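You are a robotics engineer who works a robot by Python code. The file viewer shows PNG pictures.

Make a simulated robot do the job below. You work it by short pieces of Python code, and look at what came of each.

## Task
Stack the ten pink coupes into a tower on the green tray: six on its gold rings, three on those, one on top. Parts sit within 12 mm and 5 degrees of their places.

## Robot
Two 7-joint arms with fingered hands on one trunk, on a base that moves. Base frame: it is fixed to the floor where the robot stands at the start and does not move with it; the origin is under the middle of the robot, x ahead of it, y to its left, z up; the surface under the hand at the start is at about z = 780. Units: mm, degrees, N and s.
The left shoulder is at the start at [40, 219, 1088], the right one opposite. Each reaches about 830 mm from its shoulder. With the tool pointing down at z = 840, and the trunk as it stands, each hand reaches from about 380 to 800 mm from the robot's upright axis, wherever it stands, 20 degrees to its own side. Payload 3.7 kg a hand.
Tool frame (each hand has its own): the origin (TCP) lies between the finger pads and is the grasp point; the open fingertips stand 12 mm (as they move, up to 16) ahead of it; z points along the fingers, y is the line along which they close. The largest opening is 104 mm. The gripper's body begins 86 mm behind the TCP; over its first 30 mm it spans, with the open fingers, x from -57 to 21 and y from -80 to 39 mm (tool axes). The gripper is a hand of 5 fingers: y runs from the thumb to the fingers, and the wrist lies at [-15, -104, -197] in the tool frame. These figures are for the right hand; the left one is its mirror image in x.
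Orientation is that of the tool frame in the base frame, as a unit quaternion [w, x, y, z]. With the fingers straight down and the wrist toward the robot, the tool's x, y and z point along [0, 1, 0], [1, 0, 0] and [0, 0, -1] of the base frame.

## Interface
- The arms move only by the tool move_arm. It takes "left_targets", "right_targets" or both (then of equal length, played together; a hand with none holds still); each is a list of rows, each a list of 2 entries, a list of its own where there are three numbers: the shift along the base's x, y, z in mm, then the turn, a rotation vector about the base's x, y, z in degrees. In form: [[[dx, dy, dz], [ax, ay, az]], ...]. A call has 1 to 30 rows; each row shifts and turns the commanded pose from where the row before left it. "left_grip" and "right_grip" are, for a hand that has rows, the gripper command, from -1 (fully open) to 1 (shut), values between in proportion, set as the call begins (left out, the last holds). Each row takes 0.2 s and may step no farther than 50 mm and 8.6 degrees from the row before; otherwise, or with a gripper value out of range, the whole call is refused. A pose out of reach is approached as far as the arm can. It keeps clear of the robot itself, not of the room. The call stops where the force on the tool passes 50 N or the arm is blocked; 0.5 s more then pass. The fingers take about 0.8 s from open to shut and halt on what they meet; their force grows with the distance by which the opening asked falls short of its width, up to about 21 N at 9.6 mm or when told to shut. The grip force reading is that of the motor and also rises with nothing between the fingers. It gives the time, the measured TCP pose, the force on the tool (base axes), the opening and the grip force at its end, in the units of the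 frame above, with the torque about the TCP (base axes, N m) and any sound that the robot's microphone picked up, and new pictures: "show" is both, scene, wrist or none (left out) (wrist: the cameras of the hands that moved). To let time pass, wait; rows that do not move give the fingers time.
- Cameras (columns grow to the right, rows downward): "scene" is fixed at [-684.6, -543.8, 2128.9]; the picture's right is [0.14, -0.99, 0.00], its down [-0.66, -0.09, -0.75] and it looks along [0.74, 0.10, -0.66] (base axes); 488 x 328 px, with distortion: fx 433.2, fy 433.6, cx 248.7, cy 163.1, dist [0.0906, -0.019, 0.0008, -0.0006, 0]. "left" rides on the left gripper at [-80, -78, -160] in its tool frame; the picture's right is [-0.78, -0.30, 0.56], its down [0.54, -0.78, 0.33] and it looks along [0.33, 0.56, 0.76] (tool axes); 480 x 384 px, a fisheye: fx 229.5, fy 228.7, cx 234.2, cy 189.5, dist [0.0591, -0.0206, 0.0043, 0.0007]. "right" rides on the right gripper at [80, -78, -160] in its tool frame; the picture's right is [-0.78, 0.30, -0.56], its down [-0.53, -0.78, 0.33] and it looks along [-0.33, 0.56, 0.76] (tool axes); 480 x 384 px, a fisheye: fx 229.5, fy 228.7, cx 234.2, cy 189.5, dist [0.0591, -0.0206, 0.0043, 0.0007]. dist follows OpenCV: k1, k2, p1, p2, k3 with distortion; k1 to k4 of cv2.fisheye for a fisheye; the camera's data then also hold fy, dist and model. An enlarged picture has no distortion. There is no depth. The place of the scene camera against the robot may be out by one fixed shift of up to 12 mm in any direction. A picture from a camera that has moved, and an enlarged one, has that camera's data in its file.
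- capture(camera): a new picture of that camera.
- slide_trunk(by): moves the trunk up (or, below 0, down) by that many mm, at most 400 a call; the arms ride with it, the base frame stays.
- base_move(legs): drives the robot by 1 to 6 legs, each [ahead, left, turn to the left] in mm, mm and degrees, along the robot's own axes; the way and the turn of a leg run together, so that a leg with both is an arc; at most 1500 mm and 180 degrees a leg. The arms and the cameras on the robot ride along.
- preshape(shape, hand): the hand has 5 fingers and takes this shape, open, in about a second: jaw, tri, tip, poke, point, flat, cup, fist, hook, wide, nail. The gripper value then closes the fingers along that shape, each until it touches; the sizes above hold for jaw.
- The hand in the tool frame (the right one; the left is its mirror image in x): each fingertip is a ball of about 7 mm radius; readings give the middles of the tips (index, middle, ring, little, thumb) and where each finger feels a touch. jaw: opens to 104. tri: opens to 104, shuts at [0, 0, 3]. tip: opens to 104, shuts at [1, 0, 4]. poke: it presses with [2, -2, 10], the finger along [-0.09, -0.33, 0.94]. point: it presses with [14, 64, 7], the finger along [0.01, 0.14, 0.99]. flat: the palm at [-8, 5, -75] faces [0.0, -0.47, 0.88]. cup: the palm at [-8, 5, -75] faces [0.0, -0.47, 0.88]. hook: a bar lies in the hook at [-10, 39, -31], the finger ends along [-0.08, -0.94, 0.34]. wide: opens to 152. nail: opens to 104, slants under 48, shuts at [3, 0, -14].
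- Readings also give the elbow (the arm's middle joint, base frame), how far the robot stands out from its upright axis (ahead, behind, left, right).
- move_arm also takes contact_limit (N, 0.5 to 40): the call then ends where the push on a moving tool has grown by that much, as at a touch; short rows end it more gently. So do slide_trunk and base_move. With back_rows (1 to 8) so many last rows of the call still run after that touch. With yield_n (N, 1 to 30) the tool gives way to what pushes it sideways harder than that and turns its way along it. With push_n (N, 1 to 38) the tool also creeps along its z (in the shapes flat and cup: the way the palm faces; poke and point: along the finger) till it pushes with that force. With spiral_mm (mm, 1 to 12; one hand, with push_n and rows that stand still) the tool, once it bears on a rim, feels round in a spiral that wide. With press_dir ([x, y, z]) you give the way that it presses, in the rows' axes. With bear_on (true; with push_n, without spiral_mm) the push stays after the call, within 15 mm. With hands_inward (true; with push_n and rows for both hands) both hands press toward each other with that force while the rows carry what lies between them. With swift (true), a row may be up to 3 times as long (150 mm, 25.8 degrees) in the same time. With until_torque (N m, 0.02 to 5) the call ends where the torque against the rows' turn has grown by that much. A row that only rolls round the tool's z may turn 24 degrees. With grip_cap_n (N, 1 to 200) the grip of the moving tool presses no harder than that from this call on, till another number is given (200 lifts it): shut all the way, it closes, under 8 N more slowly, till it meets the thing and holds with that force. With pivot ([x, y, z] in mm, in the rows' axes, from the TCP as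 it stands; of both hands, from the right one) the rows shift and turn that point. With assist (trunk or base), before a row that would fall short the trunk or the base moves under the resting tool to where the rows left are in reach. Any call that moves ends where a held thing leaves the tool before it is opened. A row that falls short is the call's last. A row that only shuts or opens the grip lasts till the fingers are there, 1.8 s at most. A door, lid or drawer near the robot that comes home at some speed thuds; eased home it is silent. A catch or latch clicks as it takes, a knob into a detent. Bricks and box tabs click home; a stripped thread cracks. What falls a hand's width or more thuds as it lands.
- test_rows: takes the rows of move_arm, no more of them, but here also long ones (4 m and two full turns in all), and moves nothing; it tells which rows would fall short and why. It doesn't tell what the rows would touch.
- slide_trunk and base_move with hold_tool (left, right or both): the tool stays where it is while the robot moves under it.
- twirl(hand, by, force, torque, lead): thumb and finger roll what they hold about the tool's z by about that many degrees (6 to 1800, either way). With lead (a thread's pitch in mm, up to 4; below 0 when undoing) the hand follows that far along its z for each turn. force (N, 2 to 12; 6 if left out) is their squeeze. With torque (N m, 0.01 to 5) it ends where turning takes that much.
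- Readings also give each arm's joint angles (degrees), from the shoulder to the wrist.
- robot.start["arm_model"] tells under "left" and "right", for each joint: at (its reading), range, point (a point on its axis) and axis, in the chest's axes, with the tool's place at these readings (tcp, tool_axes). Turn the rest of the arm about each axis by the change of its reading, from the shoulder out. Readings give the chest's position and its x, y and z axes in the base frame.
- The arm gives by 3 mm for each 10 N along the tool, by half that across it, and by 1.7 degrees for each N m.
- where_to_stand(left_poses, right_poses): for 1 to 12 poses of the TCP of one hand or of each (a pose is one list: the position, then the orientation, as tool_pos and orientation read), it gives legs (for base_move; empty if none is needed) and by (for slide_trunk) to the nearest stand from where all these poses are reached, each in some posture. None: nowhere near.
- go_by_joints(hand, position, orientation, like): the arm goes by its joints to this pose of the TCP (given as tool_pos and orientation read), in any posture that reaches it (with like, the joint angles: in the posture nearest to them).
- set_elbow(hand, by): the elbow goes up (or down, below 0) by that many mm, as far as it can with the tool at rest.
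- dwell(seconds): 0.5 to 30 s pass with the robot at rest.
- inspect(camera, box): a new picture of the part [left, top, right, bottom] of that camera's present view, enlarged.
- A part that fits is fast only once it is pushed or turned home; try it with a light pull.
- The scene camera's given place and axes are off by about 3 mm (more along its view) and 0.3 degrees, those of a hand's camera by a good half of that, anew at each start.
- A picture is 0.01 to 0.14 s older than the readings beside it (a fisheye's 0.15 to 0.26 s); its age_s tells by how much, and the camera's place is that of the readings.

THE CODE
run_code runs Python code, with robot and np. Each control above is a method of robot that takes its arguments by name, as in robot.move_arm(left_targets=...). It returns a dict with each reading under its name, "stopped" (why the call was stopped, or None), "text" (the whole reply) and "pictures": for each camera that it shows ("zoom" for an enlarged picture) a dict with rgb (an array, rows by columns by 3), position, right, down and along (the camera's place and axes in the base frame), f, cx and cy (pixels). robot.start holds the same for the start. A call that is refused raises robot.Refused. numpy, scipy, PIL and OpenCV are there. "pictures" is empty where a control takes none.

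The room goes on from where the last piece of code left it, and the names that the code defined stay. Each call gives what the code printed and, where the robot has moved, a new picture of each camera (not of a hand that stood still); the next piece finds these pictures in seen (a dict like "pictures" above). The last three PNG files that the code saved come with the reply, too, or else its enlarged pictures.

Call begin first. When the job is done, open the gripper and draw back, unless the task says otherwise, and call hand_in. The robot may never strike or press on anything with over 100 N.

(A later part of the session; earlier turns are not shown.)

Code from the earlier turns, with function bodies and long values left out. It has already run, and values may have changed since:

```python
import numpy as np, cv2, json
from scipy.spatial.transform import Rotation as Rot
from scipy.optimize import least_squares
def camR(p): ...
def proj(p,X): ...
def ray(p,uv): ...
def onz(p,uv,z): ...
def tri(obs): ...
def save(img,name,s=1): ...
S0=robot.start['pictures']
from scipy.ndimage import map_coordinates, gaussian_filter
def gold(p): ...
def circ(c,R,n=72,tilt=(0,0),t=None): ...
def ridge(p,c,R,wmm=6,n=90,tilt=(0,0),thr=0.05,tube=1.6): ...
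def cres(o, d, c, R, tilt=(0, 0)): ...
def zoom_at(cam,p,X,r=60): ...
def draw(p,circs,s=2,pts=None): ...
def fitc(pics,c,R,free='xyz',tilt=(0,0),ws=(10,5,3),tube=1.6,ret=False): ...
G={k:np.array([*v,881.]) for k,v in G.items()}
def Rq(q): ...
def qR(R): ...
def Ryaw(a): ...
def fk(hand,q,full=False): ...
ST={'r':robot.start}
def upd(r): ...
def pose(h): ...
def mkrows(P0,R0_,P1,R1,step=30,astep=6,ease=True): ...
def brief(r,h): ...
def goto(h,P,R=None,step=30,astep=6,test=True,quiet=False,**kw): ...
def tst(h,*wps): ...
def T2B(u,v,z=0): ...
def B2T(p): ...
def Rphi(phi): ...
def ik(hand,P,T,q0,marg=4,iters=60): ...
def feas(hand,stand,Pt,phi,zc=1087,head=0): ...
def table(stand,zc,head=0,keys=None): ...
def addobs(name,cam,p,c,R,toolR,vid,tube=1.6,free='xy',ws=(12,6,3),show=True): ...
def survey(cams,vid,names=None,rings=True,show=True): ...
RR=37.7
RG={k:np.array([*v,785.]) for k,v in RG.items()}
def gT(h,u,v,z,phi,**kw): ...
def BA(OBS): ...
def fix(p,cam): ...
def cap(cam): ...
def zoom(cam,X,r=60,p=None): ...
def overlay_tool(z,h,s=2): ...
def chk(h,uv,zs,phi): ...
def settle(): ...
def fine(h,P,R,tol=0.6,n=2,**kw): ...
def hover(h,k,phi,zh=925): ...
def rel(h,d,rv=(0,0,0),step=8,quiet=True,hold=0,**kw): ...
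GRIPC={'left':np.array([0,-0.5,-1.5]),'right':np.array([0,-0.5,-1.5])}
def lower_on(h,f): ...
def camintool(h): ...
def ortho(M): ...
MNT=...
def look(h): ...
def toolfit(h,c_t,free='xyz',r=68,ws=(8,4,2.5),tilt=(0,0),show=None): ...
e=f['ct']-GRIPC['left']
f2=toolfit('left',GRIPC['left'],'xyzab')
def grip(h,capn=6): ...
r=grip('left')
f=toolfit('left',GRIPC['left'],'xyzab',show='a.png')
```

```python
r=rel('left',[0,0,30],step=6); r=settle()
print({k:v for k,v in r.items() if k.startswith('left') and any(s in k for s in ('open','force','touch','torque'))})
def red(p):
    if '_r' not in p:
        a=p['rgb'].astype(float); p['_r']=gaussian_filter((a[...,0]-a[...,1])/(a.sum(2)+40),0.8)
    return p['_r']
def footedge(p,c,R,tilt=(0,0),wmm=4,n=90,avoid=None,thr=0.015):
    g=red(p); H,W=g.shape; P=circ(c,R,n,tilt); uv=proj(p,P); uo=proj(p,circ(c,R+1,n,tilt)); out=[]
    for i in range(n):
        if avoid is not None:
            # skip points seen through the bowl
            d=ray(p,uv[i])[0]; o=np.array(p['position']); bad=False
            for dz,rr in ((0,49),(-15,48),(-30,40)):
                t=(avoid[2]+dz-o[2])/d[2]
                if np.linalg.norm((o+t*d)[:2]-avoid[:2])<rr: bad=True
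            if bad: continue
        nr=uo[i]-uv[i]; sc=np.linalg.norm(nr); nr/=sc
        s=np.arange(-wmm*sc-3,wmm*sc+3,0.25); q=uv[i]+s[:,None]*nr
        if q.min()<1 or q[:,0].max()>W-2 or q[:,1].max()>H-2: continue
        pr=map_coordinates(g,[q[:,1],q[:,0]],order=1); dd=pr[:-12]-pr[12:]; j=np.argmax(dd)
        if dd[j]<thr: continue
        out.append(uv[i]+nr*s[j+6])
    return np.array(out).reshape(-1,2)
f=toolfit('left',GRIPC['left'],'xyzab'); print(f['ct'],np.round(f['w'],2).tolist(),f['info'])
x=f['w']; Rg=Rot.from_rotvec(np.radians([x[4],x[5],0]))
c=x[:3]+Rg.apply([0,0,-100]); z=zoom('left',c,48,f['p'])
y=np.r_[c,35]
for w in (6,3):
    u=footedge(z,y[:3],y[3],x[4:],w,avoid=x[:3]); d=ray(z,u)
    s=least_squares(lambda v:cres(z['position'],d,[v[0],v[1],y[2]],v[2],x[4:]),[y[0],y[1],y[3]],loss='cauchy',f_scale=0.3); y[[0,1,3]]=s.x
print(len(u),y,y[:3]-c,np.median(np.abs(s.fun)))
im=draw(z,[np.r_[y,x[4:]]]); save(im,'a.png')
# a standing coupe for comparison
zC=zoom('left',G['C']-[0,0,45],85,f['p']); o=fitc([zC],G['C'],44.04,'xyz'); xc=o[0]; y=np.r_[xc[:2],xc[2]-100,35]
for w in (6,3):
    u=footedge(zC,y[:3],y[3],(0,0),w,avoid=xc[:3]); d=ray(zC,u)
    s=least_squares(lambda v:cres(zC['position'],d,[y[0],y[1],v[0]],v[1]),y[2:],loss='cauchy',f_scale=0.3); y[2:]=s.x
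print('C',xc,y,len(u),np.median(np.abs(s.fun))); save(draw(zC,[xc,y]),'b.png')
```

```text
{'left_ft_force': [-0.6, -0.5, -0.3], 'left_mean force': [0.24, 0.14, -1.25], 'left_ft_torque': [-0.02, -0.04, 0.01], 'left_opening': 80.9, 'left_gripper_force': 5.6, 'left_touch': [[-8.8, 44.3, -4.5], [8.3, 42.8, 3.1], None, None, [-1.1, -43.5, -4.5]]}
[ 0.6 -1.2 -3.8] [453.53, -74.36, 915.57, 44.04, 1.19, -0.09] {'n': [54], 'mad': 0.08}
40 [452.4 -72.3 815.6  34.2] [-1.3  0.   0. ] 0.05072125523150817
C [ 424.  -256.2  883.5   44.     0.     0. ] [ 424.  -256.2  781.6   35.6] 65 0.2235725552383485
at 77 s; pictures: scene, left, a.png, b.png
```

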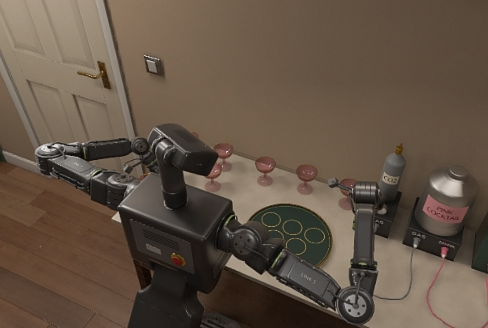

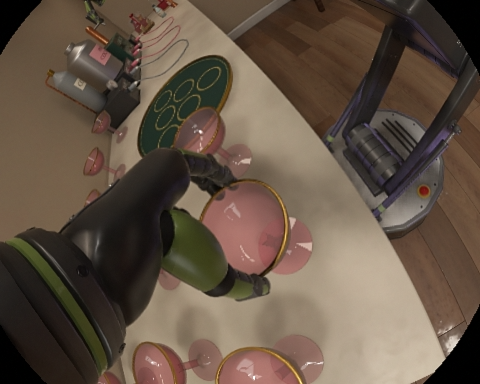

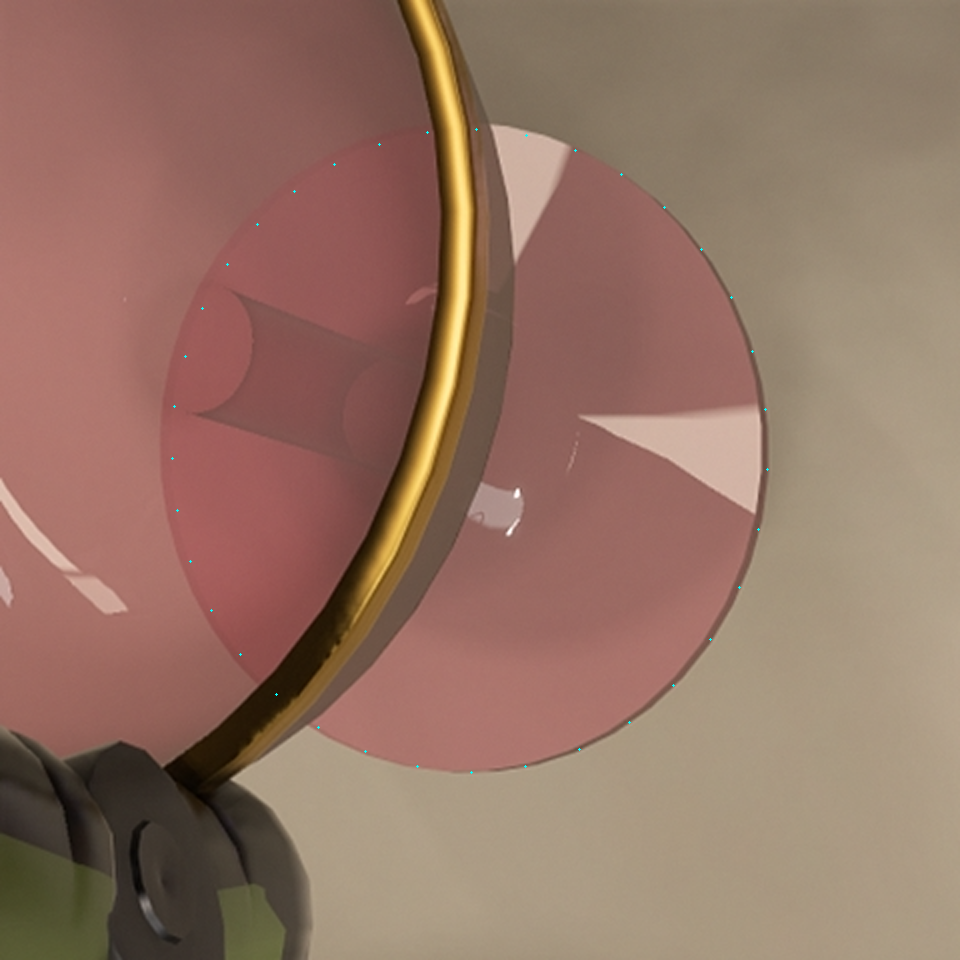

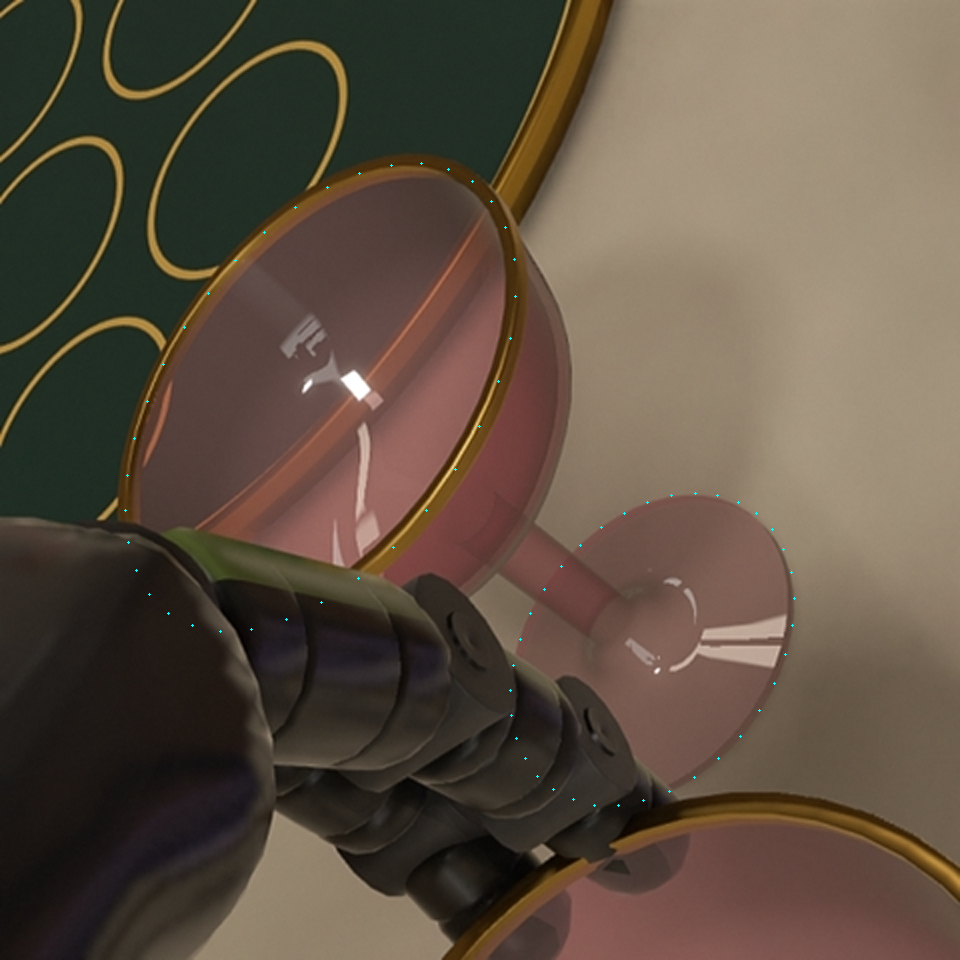

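```python
HF=101.3; RF=35.; RIM=44.04
def inhand(h,show=None,foot=True):
    f=toolfit(h,GRIPC[h]+[0,0,-1.5],'xyzab',ws=(8,4,2.5))
    x=f['w'].copy(); z=f['z']; u=ridge(z,x[:3],RIM,2.5,tilt=x[4:]); dr=ray(z,u)
    def fc(v): return v[:3]+Rot.from_rotvec(np.radians([v[3],v[4],0])).apply([0,0,-HF])
    v=np.r_[x[:3],x[4:]]; nf=0; mad=0
    if foot:
        zf=zoom(h,fc(v),48,f['p'])
        for w in (5,2.5):
            uf=footedge(zf,fc(v),RF,v[3:],w,avoid=v[:3]); nf=len(uf)
            if nf<12: break
            df=ray(zf,uf)
            s=least_squares(lambda v:np.r_[cres(z['position'],dr,v[:3],RIM,v[3:]),cres(zf['position'],df,fc(v),RF,v[3:])],v,loss='cauchy',f_scale=0.3); v=s.x; mad=np.median(np.abs(s.fun))
    ax=Rot.from_rotvec(np.radians([v[3],v[4],0])).apply([0,0,1])
    ct=f['R'].inv().apply(v[:3]-f['P']); at=f['R'].inv().apply(ax)
    print('in hand: centre',ct,'lean(tool x,y deg)',np.degrees(at[:2]),'rim only',np.degrees(f['at'][:2]),'n',len(u),nf,'mad %.2f'%mad)
    if show: save(draw(z,[np.r_[v[:3],RIM,v[3:]],np.r_[fc(v),RF,v[3:]]]),show)
    return ct,at
PLACED={}
def refs():
    return [(k,RG[k],RR,1.2) for k in RG if k not in PLACED]+[(k,PLACED[k],RIM,1.6) for k in PLACED]+[(k,G[k],RIM,1.6) for k in LEFTOVER]
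LEFTOVER=set('ACDEFGHIJ')
def localize(h,p,near,maxd=330,skip=(),verbose=True):
    obs=[]; H,W=p['rgb'].shape[:2]
    for k,c,R,tube in sorted(refs(),key=lambda t:np.linalg.norm(t[1][:2]-near[:2])):
        if k in skip or np.linalg.norm(c[:2]-near[:2])>maxd: continue
        v=c-p['position']; v/=np.linalg.norm(v); uv=proj(p,c)[0]
        if v@p['along']<0.55 or not(10<uv[0]<W-10 and 10<uv[1]<H-10): continue
        if len(ridge(p,c,R,6,tube=tube,thr=0.02))<14: continue
        z=zoom(h,c,R+14,p)
        if z is None: continue
        o=fitc([z],c,R,'xy',ws=(6,3,2),tube=tube,ret=True)
        if o is None or o[1]['n'][0]<22 or o[1]['mad']>0.3 or np.linalg.norm(o[0][:3]-c)>9: continue
        d=o[1]['obs'][0][2]; e=cres(z['position'],d,o[0][:3],R); d=d[np.abs(e)<0.7]
        if len(d)>=20: obs.append((k,c,R,d))
    o0=np.array(p['position'])
    def fun(v,det=False):
        Rm=cv2.Rodrigues(np.radians(v[3:]))[0]
        es=[cres(o0+v[:3],d@Rm.T,c,R) for k,c,R,d in obs]
        if det: return {o[0]:(len(e),round(float(np.median(np.abs(e))),2)) for o,e in zip(obs,es)}
        return np.concatenate([e/(1.5 if o[0] in RG and o[0] not in PLACED else 2.5) for o,e in zip(obs,es)]+[v/np.array([2,2,2,.25,.25,.25])])
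    v=least_squares(fun,np.zeros(6),loss='soft_l1',f_scale=1).x
    if verbose: print(' loc',v[:3],np.round(v[3:],2).tolist(),fun(v,True))
    Rc=Rot.from_rotvec(np.radians(v[3:]))
    return (lambda X: Rc.apply(np.array(X)-o0)+o0+v[:3]),Rc,len(obs)
def align(a,b):
    a=a/np.linalg.norm(a); c=np.cross(a,b); n=np.linalg.norm(c)
    return Rot.from_rotvec(c/max(n,1e-12)*np.arctan2(n,a@b))
def where_held(h,ct,at,near,check=True):
    P,R,p=look(h); T,Rc,n=localize(h,p,near)
    if check:
        c=P+R.apply(ct); z=zoom(h,c,66,p); aw=R.apply(at); tl=np.degrees([-aw[1],aw[0]])
        o=fitc([z],c,RIM,'xyzab',ws=(4,2.5),tilt=tl); dch=R.inv().apply(o[0][:3]-c)
        print(' slip',dch,'tilt change',o[0][4:]-tl,o[1])
    return T(P+R.apply(ct)),Rc.apply(R.apply(at))
CEN=np.mean([RG[k] for k in RG],0)
ZR1=784.6+101.4
TGT={k:np.r_[(CEN+(RG[k]-CEN)*1.01)[:2],ZR1] for k in RG}
def carry(h,ct,at,tgt,phi,zc,off=(0,0)):
    Rb=Rphi(phi); Rd=align(Rb.apply(at),np.array([0,0,1.]))*Rb
    P0=pose(h)[0]
    if P0[2]<zc-3: goto(h,np.r_[P0[:2],zc],step=20,quiet=True)
    P=np.r_[tgt[:2]+T2B(*off)[:2],zc]-Rd.apply(ct)*[1,1,0]
    t=tst(h,(P,Rd),(np.r_[P[:2],tgt[2]-6],Rd))
    assert 'every row is in reach' in t['text'],t['text']
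    r=goto(h,P,Rd,step=25,astep=5); settle(); return r
ct,at=inhand('left','a.png')
r=carry('left',ct,at,TGT['R3'],-90,1020)
c,a_=where_held('left',ct,at,TGT['R3']); print('rim',c,'target',TGT['R3'],'lean',np.degrees(a_[:2]))
```

```text
in hand: centre [ 0.8 -0.7 -2.8] lean(tool x,y deg) [0.6 0.4] rim only [0.4 1.1] n 53 40 mad 0.10
t=84.3 left pos [ 302.3 -515.9 1020. ] yaw -107.7 tilt 0.62 F [-0.3, 0.8, -1.0] open 80.9 gf 5.8 elbow [492.2, -163.3, 1197.4] 
 loc [-0.5  0.8 -0.5] [0.11, 0.09, 0.02] {'R6': (32, 0.03)}
 slip [-0.3 -0.9 -2.1] tilt change [ 1.3 -0.4] {'n': [54], 'mad': 0.06}
rim [ 303.4 -515.1 1021.4] target [ 304.6 -516.4  886. ] lean [ 0.1 -0.4]
at 85 s; pictures: scene, left, a.png
```

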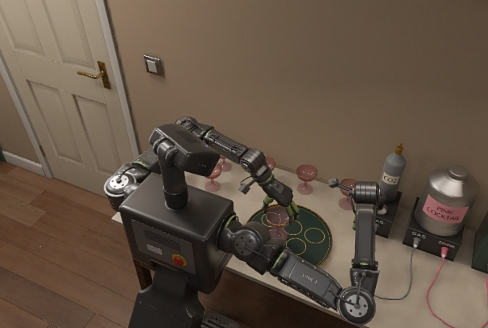

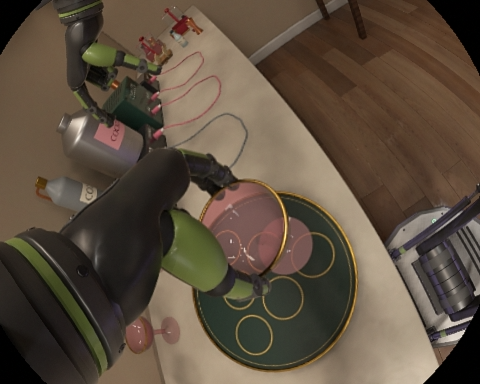

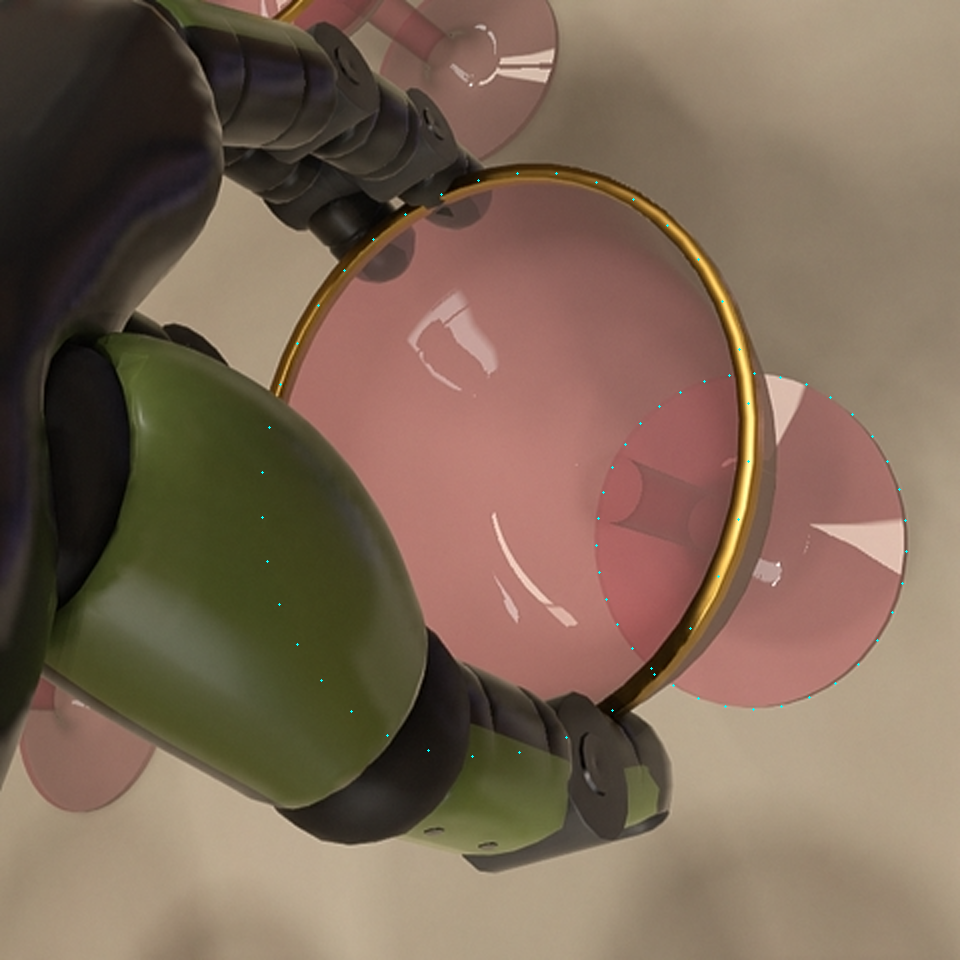

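```python
def localize(h,p,near,maxd=300,skip=(),verbose=True):
    obs=[]; H,W=p['rgb'].shape[:2]
    for k,c,R,tube in sorted(refs(),key=lambda t:np.linalg.norm(t[1][:2]-near[:2])):
        if k in skip or np.linalg.norm(c[:2]-near[:2])>maxd: continue
        v=c-p['position']; v/=np.linalg.norm(v); uv=proj(p,c)[0]
        if v@p['along']<0.5 or not(5<uv[0]<W-5 and 5<uv[1]<H-5): continue
        z=zoom(h,c,R+14,p)
        if z is None: continue
        o=fitc([z],c,R,'xy',ws=(6,3,2),tube=tube,ret=True)
        if o is None or o[1]['n'][0]<22 or o[1]['mad']>0.4 or np.linalg.norm(o[0][:3]-c)>9: continue
        d=o[1]['obs'][0][2]; e=cres(z['position'],d,o[0][:3],R); d=d[np.abs(e)<0.9]
        if len(d)>=20: obs.append((k,c,R,d))
    o0=np.array(p['position'])
    def fun(v,det=False):
        Rm=cv2.Rodrigues(np.radians(v[3:]))[0]
        es=[cres(o0+v[:3],d@Rm.T,c,R) for k,c,R,d in obs]
        if det: return {o[0]:(len(e),round(float(np.median(np.abs(e))),2)) for o,e in zip(obs,es)}
        return np.concatenate([e/(1.0 if o[0] in RG and o[0] not in PLACED else 2.5) for o,e in zip(obs,es)]+[v/np.array([2,2,2,.25,.25,.25])])
    v=least_squares(fun,np.zeros(6),loss='soft_l1',f_scale=1).x
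    if verbose: print(' loc',v[:3],np.round(v[3:],2).tolist(),fun(v,True))
    Rc=Rot.from_rotvec(np.radians(v[3:]))
    return (lambda X: Rc.apply(np.array(X)-o0)+o0+v[:3]),Rc,len(obs)
h='left'; tgt=TGT['R3']
rel(h,tgt+[0,0,30]-c,step=15,contact_limit=3); settle()
ct,at=inhand(h); c,a_=where_held(h,ct,at,tgt,check=False); print('rim-target',c-tgt,'lean',np.degrees(a_[:2]))
rel(h,tgt+[0,0,9]-c,step=6,contact_limit=3); settle()
ct,at=inhand(h,'a.png'); c,a_=where_held(h,ct,at,tgt,check=False); print('rim-target',c-tgt,'lean',np.degrees(a_[:2]),'foot',c-a_*HF-RG['R3'])
```

```text
in hand: centre [ 0.9 -0.8 -3.2] lean(tool x,y deg) [0.9 0.5] rim only [0.7 0.8] n 55 40 mad 0.09
 loc [-0.9  1.1 -0.3] [-0.02, 0.09, 0.04] {'R3': (46, 0.05), 'R2': (58, 0.04), 'R4': (23, 0.04), 'R6': (46, 0.09), 'R1': (90, 0.04)}
rim-target [-1.7  1.1 31.2] lean [ 0.4 -0.5]
in hand: centre [ 0.9 -0.7 -3.1] lean(tool x,y deg) [0.8 0.5] rim only [0.3 0.3] n 53 40 mad 0.09
 loc [-0.1  0.6 -1.2] [-0.06, 0.12, -0.04] {'R3': (54, 0.04), 'R2': (57, 0.02), 'R6': (49, 0.04), 'R1': (90, 0.07)}
rim-target [ 1.2 -1.3  9.3] lean [ 0.3 -0.4] foot [-0.3 -0.2  9.1]
at 92 s; pictures: scene, left, a.png
```

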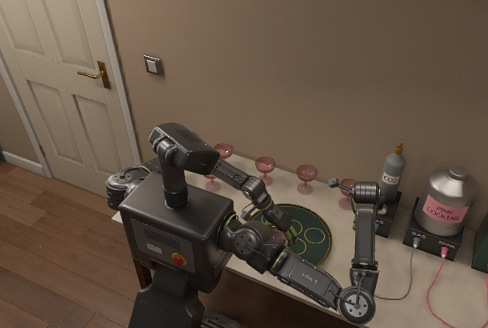

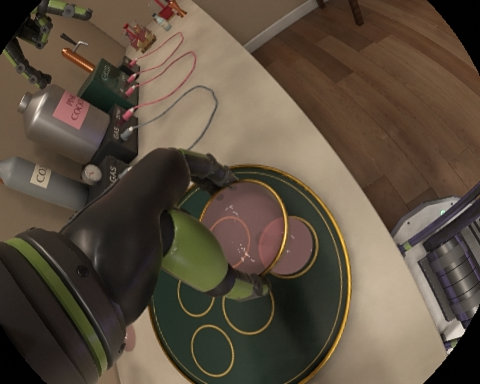

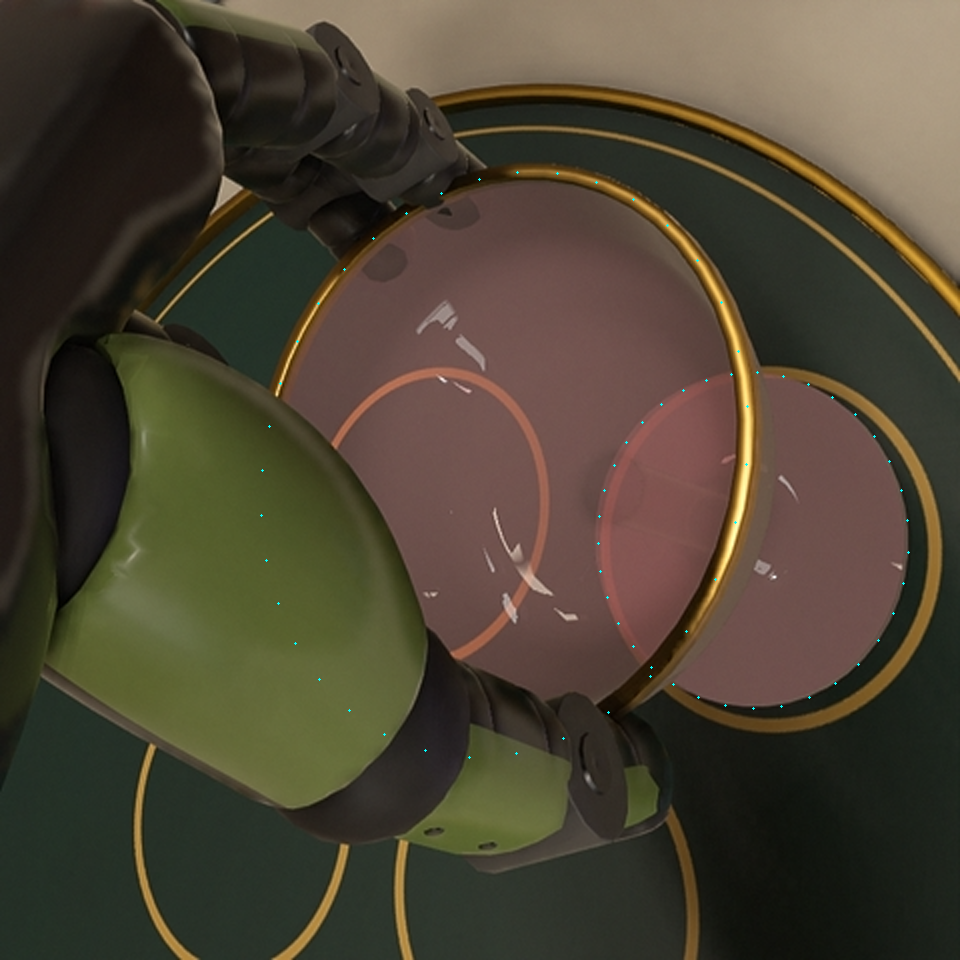

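```python
def touchdown(h,gap,lat=(0,0),extra=4,lim=2.0):
    rows=[]
    d1=max(gap-4,0)
    if d1>0:
        n=int(np.ceil(d1/2)); rows+=[[[lat[0]/n,lat[1]/n,-d1/n],[0,0,0]]]*n
    n=int(np.ceil((gap-d1+extra)/0.5)); rows+=[[[0,0,-0.5],[0,0,0]]]*n
    r=upd(robot.move_arm(**{h+'_targets':rows[:30]},contact_limit=lim)); st=r['stopped']; f0=r[h+'_ft_force']
    r=settle(); print('touch:',st,'F',f0,'mean',r[h+'_mean force'],'torque',r[h+'_ft_torque'],'open',r[h+'_opening'])
    return st,r
st,r=touchdown(h,9.1)
ct,at=inhand(h,'a.png'); c,a_=where_held(h,ct,at,tgt,check=False); print('rim-target',c-tgt,'lean',np.degrees(a_[:2]),'foot',c-a_*HF-RG['R3'])
```

```text
touch: stopped in row 11 (left hand): the force on the tool changed by as much as was asked; the commanded pose now lies on the row's line, as far along as the tool got F [-0.4, -0.4, -0.6] mean [0.61, -0.44, 0.11] torque [-0.04, 0.04, 0.0] open 81.3
in hand: centre [ 0.9 -0.8 -3.2] lean(tool x,y deg) [0.4 0.5] rim only [-0.1  0.4] n 55 40 mad 0.08
 loc [-0.8  0.9  0.1] [0.01, 0.03, 0.06] {'R3': (52, 0.05), 'R2': (55, 0.03), 'R6': (51, 0.04), 'R1': (90, 0.06)}
rim-target [ 0.9 -1.   3.2] lean [-0.1 -0.2] foot [ 0.  -0.3  3.1]
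at 95 s; pictures: scene, left, a.png
```

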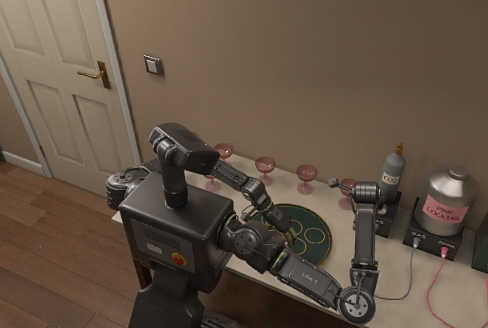

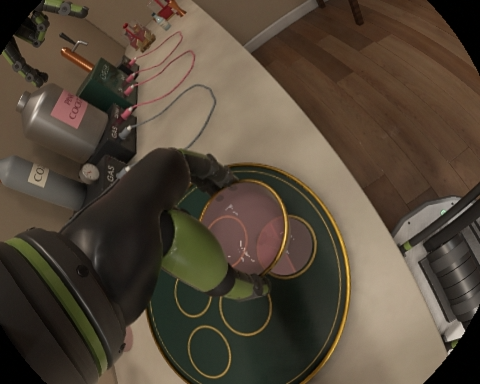

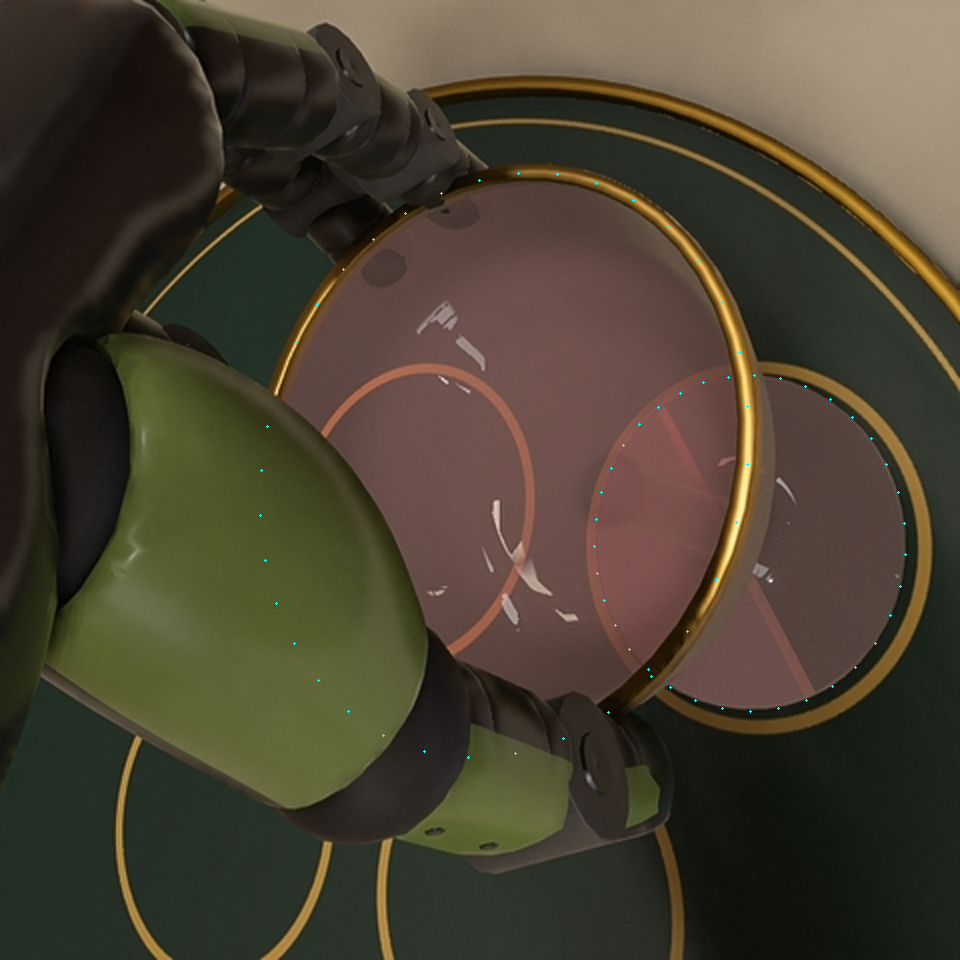

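```python
def release(h):
    upd(robot.move_arm(**{h+'_targets':[[[0,0,0],[0,0,0]]]*3,h+'_grip':-0.76}))
    r=upd(robot.move_arm(**{h+'_targets':[[[0,0,0],[0,0,0]]]*3,h+'_grip':-1}))
    print('released: open',r[h+'_opening'],'touch',r.get(h+'_touch'))
    assert r[h+'_opening']>98
    r=rel(h,[0,0,20],step=4,contact_limit=3)
    assert not r['stopped']
    rel(h,[0,0,30],step=10); settle()
def measure(h,name,tgt,show='a.png'):
    P,R,p=look(h); T,Rc,n=localize(h,p,tgt,skip=(name,))
    z=zoom(h,tgt,66,p); o=fitc([z],tgt,RIM,'xyz',ws=(8,4,2.5)); o2=fitc([z],o[0][:3],RIM,'xyzab',ws=(2.5,2.5))
    c=T(o[0][:3]); print(name,'stands at',c,'off target',c-tgt,'tilt',o2[0][4:],o[1])
    if show: save(draw(z,[o[0]]),show)
    return c
ZR1=889.0
for k in TGT: TGT[k][2]=ZR1
release(h)
c=measure(h,'R3',TGT['R3']); PLACED['R3']=c; print(c-RG['R3'])
```

```text
released: open 95.6 touch None
Traceback (most recent call last):
  File "code31", line 18, in <module>
    release(h)
    ~~~~~~~^^^
  File "code31", line 6, in release
    assert r[h+'_opening']>98
           ^^^^^^^^^^^^^^^^^^
AssertionError
at 103 s; pictures: scene, left
```

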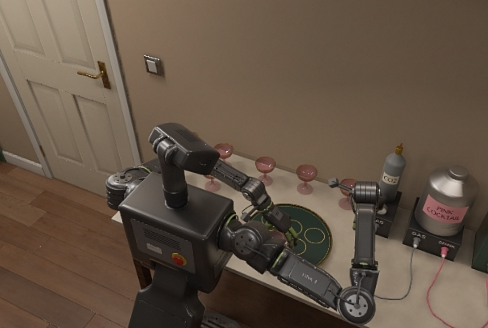

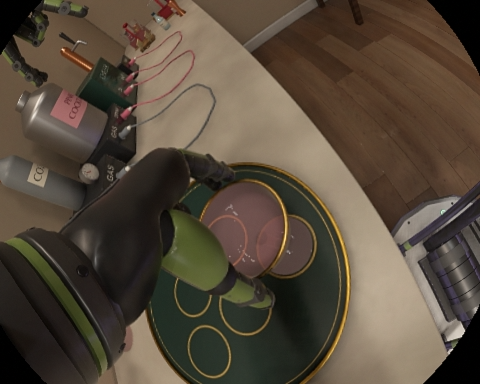

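```python
print(ST['r']['left_fingertips'])
r=settle(); print(r['left_opening'],r['left_fingertips'],r['left_gripper_force'],r.get('left_touch'))
r=upd(robot.move_arm(left_targets=[[[0,0,0],[0,0,0]]]*3,left_grip=-1,grip_cap_n=20)); print(r['t'],r['left_opening'],r['left_fingertips'],r['left_gripper_force'],r.get('left_touch'))
```

```text
[[-8.7, 57.8, 2.8], [9.2, 58.8, 4.6], [26.1, -7.3, -55.6], [36.4, -7.7, -62.0], [-0.4, -59.2, 0.6]]
95.6 [[-8.7, 57.8, 2.8], [9.2, 58.8, 4.6], [26.1, -7.3, -55.6], [36.4, -7.7, -62.0], [-0.4, -59.2, 0.6]] 0.1 None
106.2 95.6 [[-8.7, 57.8, 2.8], [9.2, 58.8, 4.6], [26.1, -7.3, -55.6], [36.4, -7.7, -62.0], [-0.4, -59.2, 0.6]] 0.0 None
at 107 s; pictures: scene
```

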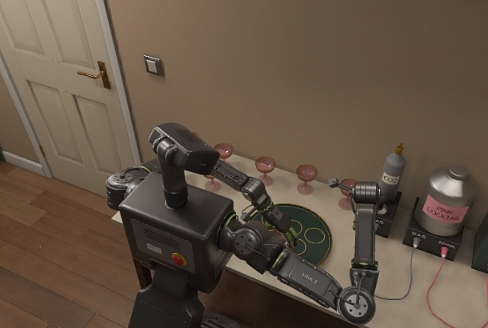

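```python
def liftoff(h):
    r=rel(h,[0,0,20],step=4,contact_limit=3)
    assert not r['stopped']
    rel(h,[0,0,30],step=10); settle()
def release(h):
    upd(robot.move_arm(**{h+'_targets':[[[0,0,0],[0,0,0]]]*2,h+'_grip':-0.76}))
    r=upd(robot.move_arm(**{h+'_targets':[[[0,0,0],[0,0,0]]]*2,h+'_grip':-1}))
    tp=np.array(r[h+'_fingertips']); print('released: open',r[h+'_opening'],tp[[0,1,4],1],'touch',r.get(h+'_touch'))
    assert tp[0,1]>55 and tp[1,1]>55 and tp[4,1]<-56 and r.get(h+'_touch') is None
    liftoff(h)
liftoff(h)
c=measure(h,'R3',TGT['R3']); PLACED['R3']=c; print(c-RG['R3'])
```

```text
loc [-0.7  1.  -0.9] [0.02, 0.15, 0.05] {'R2': (54, 0.03), 'R6': (41, 0.06), 'R1': (90, 0.05)}
R3 stands at [ 305.8 -517.7  888.2] off target [ 1.2 -1.3 -0.8] tilt [-0.3  0.1] {'n': [84], 'mad': 0.05}
[  0.2  -1.  103.3]
at 116 s; pictures: scene, left, a.png
```

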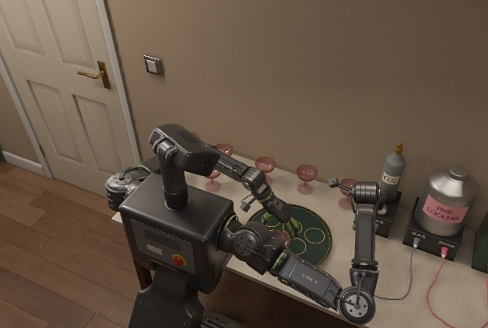

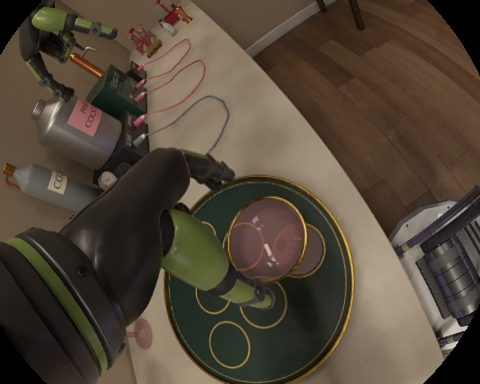

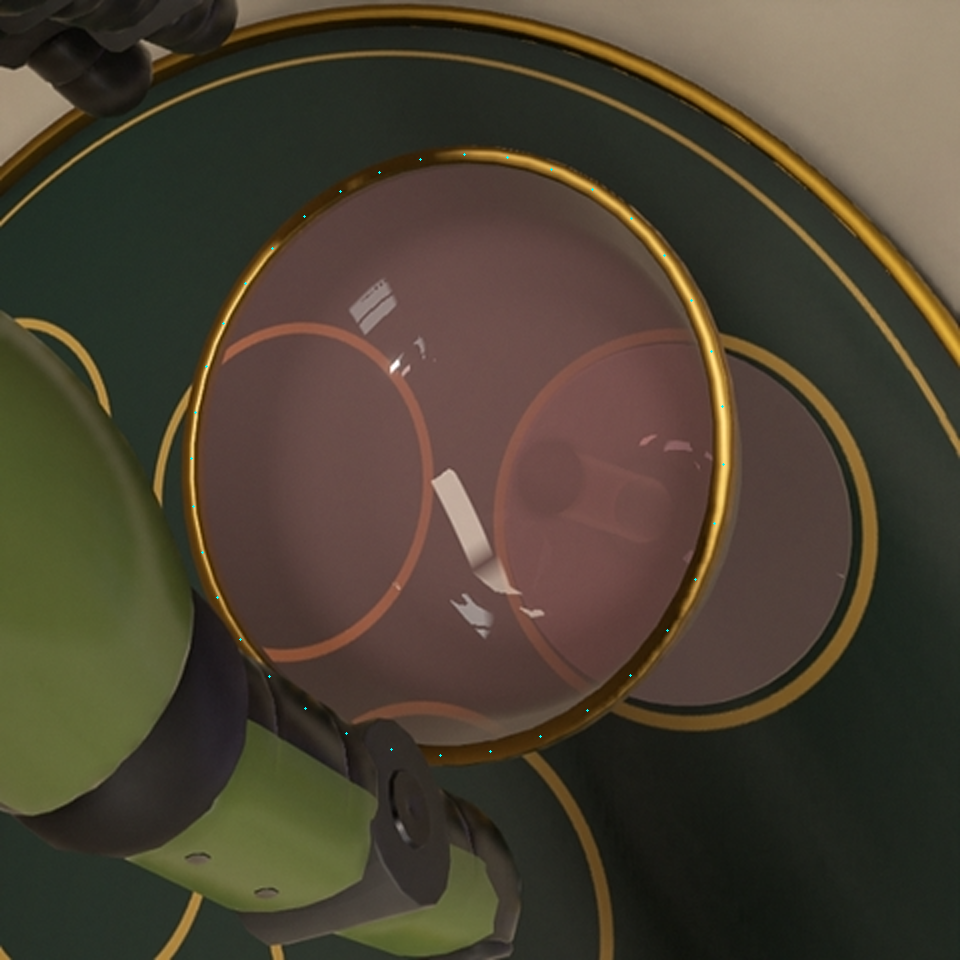

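```python
GRIPC={'left':np.array([0.5,-0.5,-1.5]),'right':np.array([-0.5,-0.5,-1.5])}
def approach(h,k,phi,zsafe=1000):
    R=Rphi(phi); P0=pose(h)[0]
    if P0[2]<zsafe-5: goto(h,np.r_[P0[:2],zsafe],step=25,quiet=True)
    zt=max(pose(h)[0][2],zsafe)
    t=tst(h,(np.r_[G[k][:2],zt],R),(np.r_[G[k][:2],876],R)); assert 'every row is in reach' in t['text'],t['text']
    r=goto(h,np.r_[G[k][:2],zt],R); assert not r['stopped']
    r=goto(h,np.r_[G[k][:2],922],R,step=20); assert not r['stopped']; settle()
    f=toolfit(h,[0,0,41],ws=(10,5,2.5)); print('hover: rim in tool',f['ct'],'world-map',f['w'][:3]-G[k],f['info'])
    assert f['info']['n'][0]>40 and f['info']['mad']<0.3
    r=rel(h,f['R'].apply(f['ct']-(GRIPC[h]+[0,0,19])),contact_limit=4); assert not r['stopped']; settle()
    f=toolfit(h,GRIPC[h]+[0,0,19]); print('above: ',f['ct'],f['info'])
    e=f['ct']-GRIPC[h]
    if np.hypot(e[0],e[1])>1.3: rel(h,f['R'].apply([e[0]*.8,e[1]*.8,0]))
    r=rel(h,[0,0,-e[2]],step=4,contact_limit=3); assert not r['stopped']; settle()
    for i in range(3):
        f=toolfit(h,GRIPC[h]); e=f['ct']-GRIPC[h]; print('round: ',f['ct'],f['info'])
        if np.hypot(e[0],e[1])<1.6 and abs(e[2])<1.6: break
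        r=rel(h,f['R'].apply(e*0.7),step=2,contact_limit=3); assert not r['stopped']; settle()
    return f
def take(h,k):
    r=grip(h); tc=r.get(h+'_touch')
    assert tc is not None and tc[4] is not None and tc[0] is not None and tc[1] is not None and 76<r[h+'_opening']<90
    r=rel(h,[0,0,24],step=6); r=settle(); LEFTOVER.discard(k)
    print('lifted: force',r[h+'_mean force'],'open',r[h+'_opening'],r.get(h+'_touch'))
    return inhand(h,'a.png')
f=approach('left','A',-70)
ct,at=take('left','A')
```

```text
t=126.3 left pos [ 545.8   43.4 1000.2] yaw -87.9 tilt 0.23 F [-0.1, -0.4, -0.6] open 95.7 gf 0.0 elbow [294.9, 275.0, 1164.2] 
t=128.3 left pos [543.7  42.6 922.9] yaw -88.1 tilt 0.26 F [0.6, -0.1, -0.1] open 95.7 gf 0.1 elbow [295.7, 277.4, 1163.4] 
hover: rim in tool [ 1.8  1.2 39.9] world-map [ 1.2 -2.2  0.4] {'n': [71], 'mad': 0.04}
above:  [ 0.4 -1.2 17.4] {'n': [61], 'mad': 0.05}
round:  [ 0.3 -1.  -1.4] {'n': [57], 'mad': 0.05}
{'left_ft_force': [0.1, 0.4, -1.2], 'left_mean force': [-0.13, 0.47, -0.15], 'left_ft_torque': [0.03, 0.03, -0.01], 'left_opening': 82.6, 'left_gripper_force': 6.0, 'left_fingertips': [[-9.4, 48.0, 4.2], [9.2, 45.5, 3.9], [23.0, -7.2, -62.9], [36.0, -7.0, -69.0], [-0.4, -49.9, 2.7]], 'left_touch': [[-8.5, 43.6, -2.7], [9.0, 40.7, 2.9], None, None, [-0.6, -44.7, -4.7]]}
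lifted: force [-0.29, -0.21, -0.99] open 82.6 [[-8.1, 43.8, -3.4], [9.2, 41.1, 2.5], None, None, [0.3, -44.7, -3.5]]
in hand: centre [ 0.4 -1.3 -1.6] lean(tool x,y deg) [-0.6  0.6] rim only [-1.1  0.4] n 56 38 mad 0.08
at 141 s; pictures: scene, left, a.png
```

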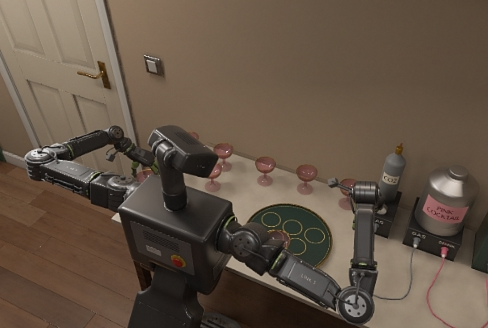

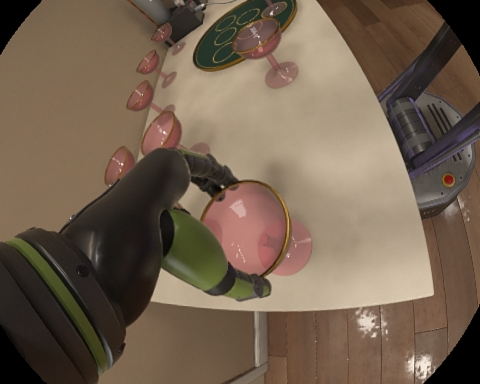

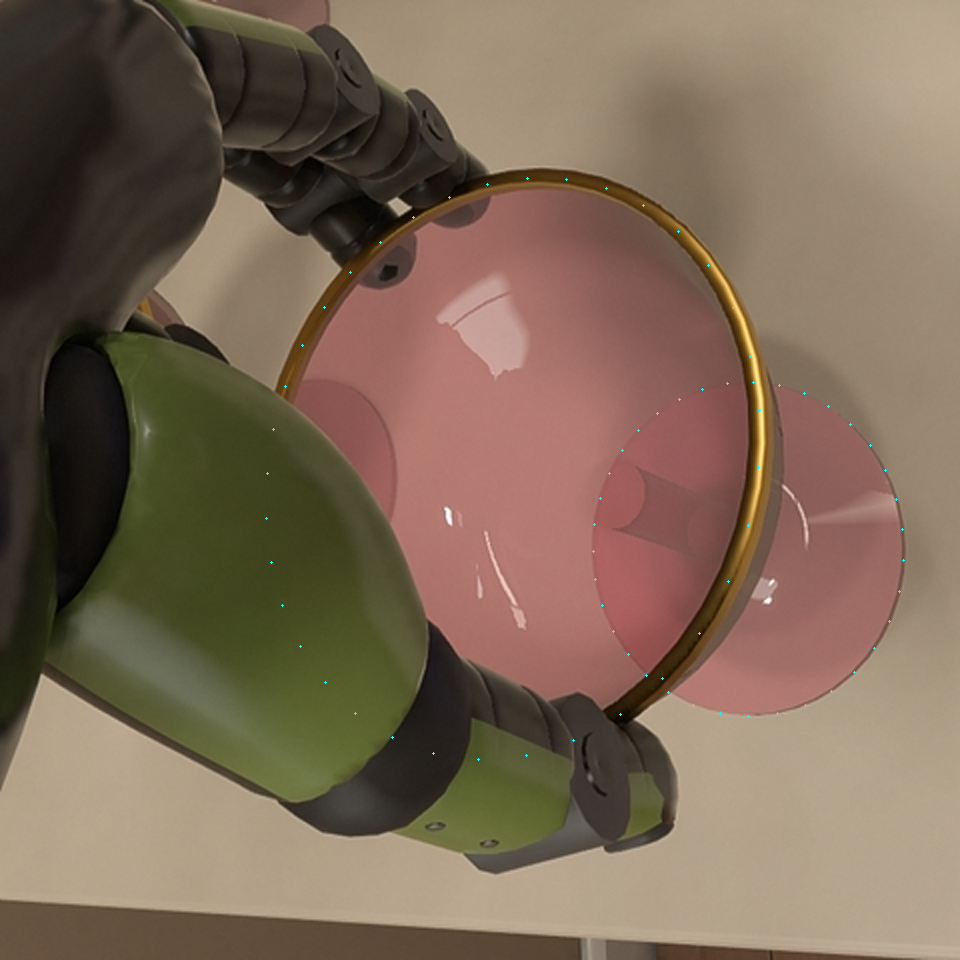

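```python
def state(h,tgt,show=None,foot=True,hold=None):
    if hold is None: ct,at=inhand(h,show,foot)
    else: ct,at=hold
    c,a_=where_held(h,ct,at,tgt,check=hold is not None)
    ft=c-a_*HF
    gaps={k:round(float(np.linalg.norm(c[:2]-v[:2])),1) for k,v in PLACED.items() if abs(v[2]-tgt[2])<20 and np.linalg.norm(c[:2]-v[:2])<125}
    print('  rim-target',c-tgt,'foot-target',(ft-tgt)[:2],'lean',np.degrees(a_[:2]),'to neighbours',gaps)
    return c,a_,ft
def awaydir(tgt):
    v=np.zeros(3)
    for k,q in PLACED.items():
        d=tgt-q
        if abs(d[2])<20 and np.linalg.norm(d)<110: v+=d*[1,1,0]/np.linalg.norm(d)
    n=np.linalg.norm(v); return v/n if n>0 else v
def bring(h,ct,at,tgt,phi,zc,hold=None):
    aw=awaydir(tgt)
    r=carry(h,ct,at,tgt+aw*5,phi,zc); assert not r['stopped']
    c,a_,ft=state(h,tgt,hold=hold)
    assert np.linalg.norm((c-tgt-aw*5)[:2])<7
    r=rel(h,(tgt+aw*5-c)*[1,1,0]*0.8+[0,0,tgt[2]+42-c[2]],step=12,contact_limit=3); assert not r['stopped']; settle()
    c,a_,ft=state(h,tgt,hold=hold)
    rv=align(a_,np.array([0,0,1.])).as_rotvec(degrees=True)
    if np.linalg.norm(rv)<0.7: rv=rv*0
    r=rel(h,(tgt+aw*2.5-c)*[1,1,0]*0.8+[0,0,tgt[2]+8-c[2]],rv,step=5,contact_limit=3); assert not r['stopped']; settle()
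    return state(h,tgt,'a.png',hold=hold)
h='left'; name='R4'; tgt=TGT[name]
c,a_,ft=bring(h,ct,at,tgt,-97,1025)
```

```text
t=150.2 left pos [ 370.9 -591.3 1025.6] yaw -115.3 tilt 1.06 F [-1.0, -0.2, -1.8] open 82.3 gf 6.3 elbow [467.4, -213.6, 1190.0] 
in hand: centre [ 0.9 -1.6 -1.9] lean(tool x,y deg) [1.  0.5] rim only [1.  1.8] n 52 41 mad 0.10
 loc [ 0.1  1.5 -0.6] [0.03, 0.12, 0.11] {'R4': (48, 0.04), 'R3': (82, 0.11), 'R5': (22, 0.09), 'R2': (90, 0.05), 'R6': (90, 0.04), 'R1': (90, 0.05)}
  rim-target [  4.9  -4.2 136.8] foot-target [ 1.8 -2.4] lean [ 1.8 -1. ] to neighbours {'R3': 98.5}
in hand: centre [ 0.9 -1.7 -2.1] lean(tool x,y deg) [1.1 0.7] rim only [0.5 0.4] n 56 41 mad 0.09
 loc [ 0.6  0.6 -0.7] [0.03, 0.1, 0.03] {'R4': (26, 0.07), 'R3': (86, 0.07), 'R2': (90, 0.05), 'R6': (69, 0.06), 'R1': (73, 0.06)}
  rim-target [ 3.4 -1.7 43. ] foot-target [0.3 0.5] lean [ 1.7 -1.2] to neighbours {'R3': 95.6}
in hand: centre [ 1.1 -1.6 -1.9] lean(tool x,y deg) [0.1 0.9] rim only [-0.3  0.7] n 56 40 mad 0.10
 loc [-0.6  1.6 -0.5] [0.07, 0.1, 0.06] {'R4': (25, 0.04), 'R3': (85, 0.07), 'R2': (84, 0.04), 'R6': (65, 0.02), 'R1': (64, 0.03)}
  rim-target [ 1.6 -2.3  7.6] foot-target [ 3.1 -2.2] lean [-0.9 -0. ] to neighbours {'R3': 94.8}
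at 158 s; pictures: scene, left, a.png
```

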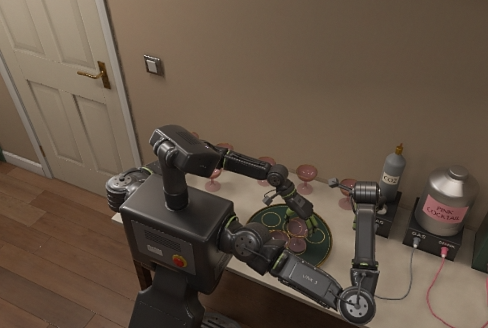

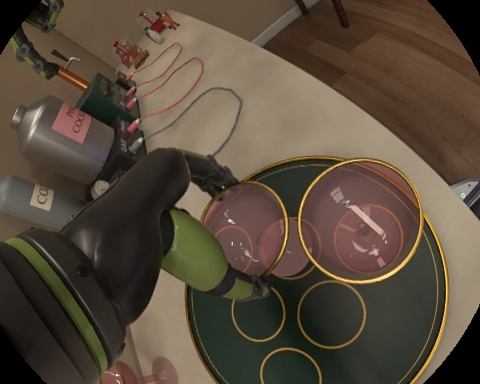

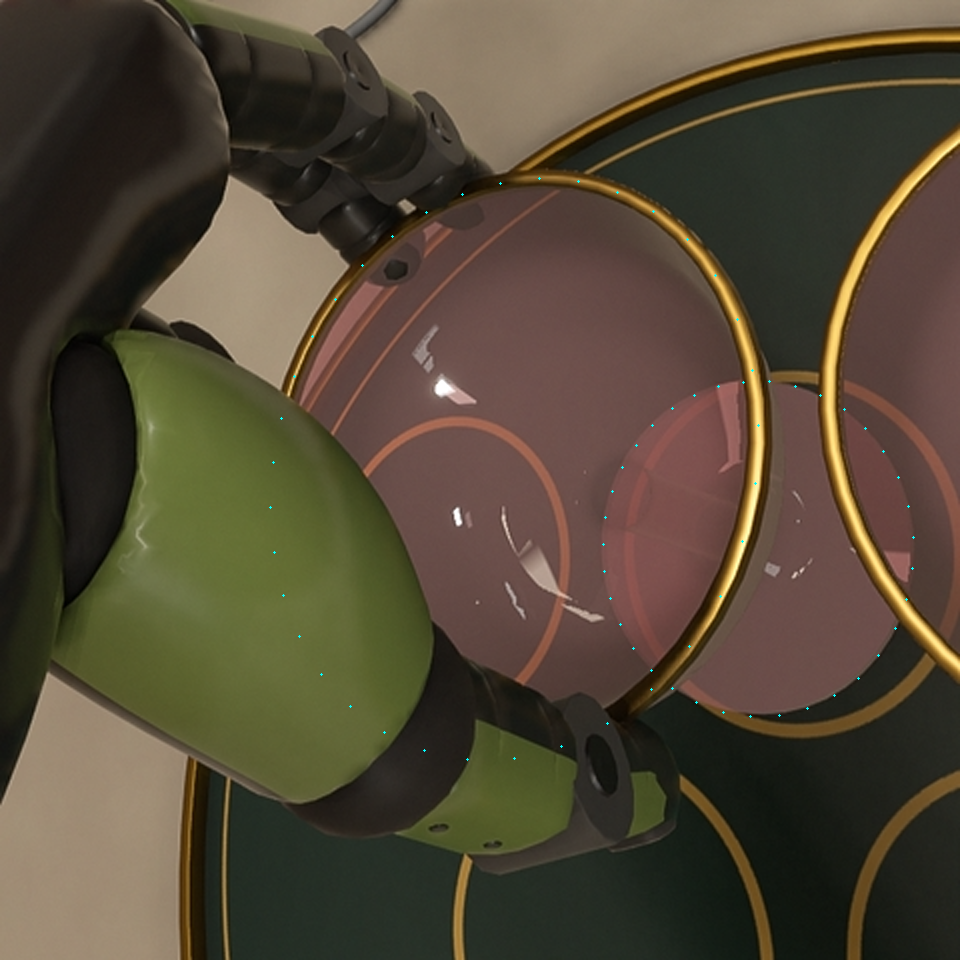

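```python
def finish(h,tgt,c,ft,bias=(0,0,0),hold=None):
    lat=(tgt+np.array(bias)-ft)[:2]*0.8
    st,r=touchdown(h,c[2]-tgt[2],lat)
    out=state(h,tgt,'a.png',hold=hold)
    return (st,r,*out)
st,r,c,a_,ft=finish(h,tgt,c,ft,awaydir(tgt)*0.8)
```

```text
touch: stopped in row 13 (left hand): the force on the tool changed by as much as was asked; the commanded pose now lies on the row's line, as far along as the tool got F [0.9, -0.3, -2.1] mean [0.01, -0.57, -0.69] torque [0.0, 0.0, 0.01] open 82.2
in hand: centre [-0.4 -4.5 -7. ] lean(tool x,y deg) [1.6 2.7] rim only [-0.  1.] n 56 40 mad 0.21
 loc [0.3 0.6 0.1] [0.02, 0.06, 0.06] {'R4': (23, 0.03), 'R3': (84, 0.09), 'R2': (86, 0.07), 'R6': (63, 0.04)}
  rim-target [-0.4  3.   5.1] foot-target [0.1 6.9] lean [-0.3 -2.2] to neighbours {'R3': 89.6}
at 162 s; pictures: scene, left, a.png
```

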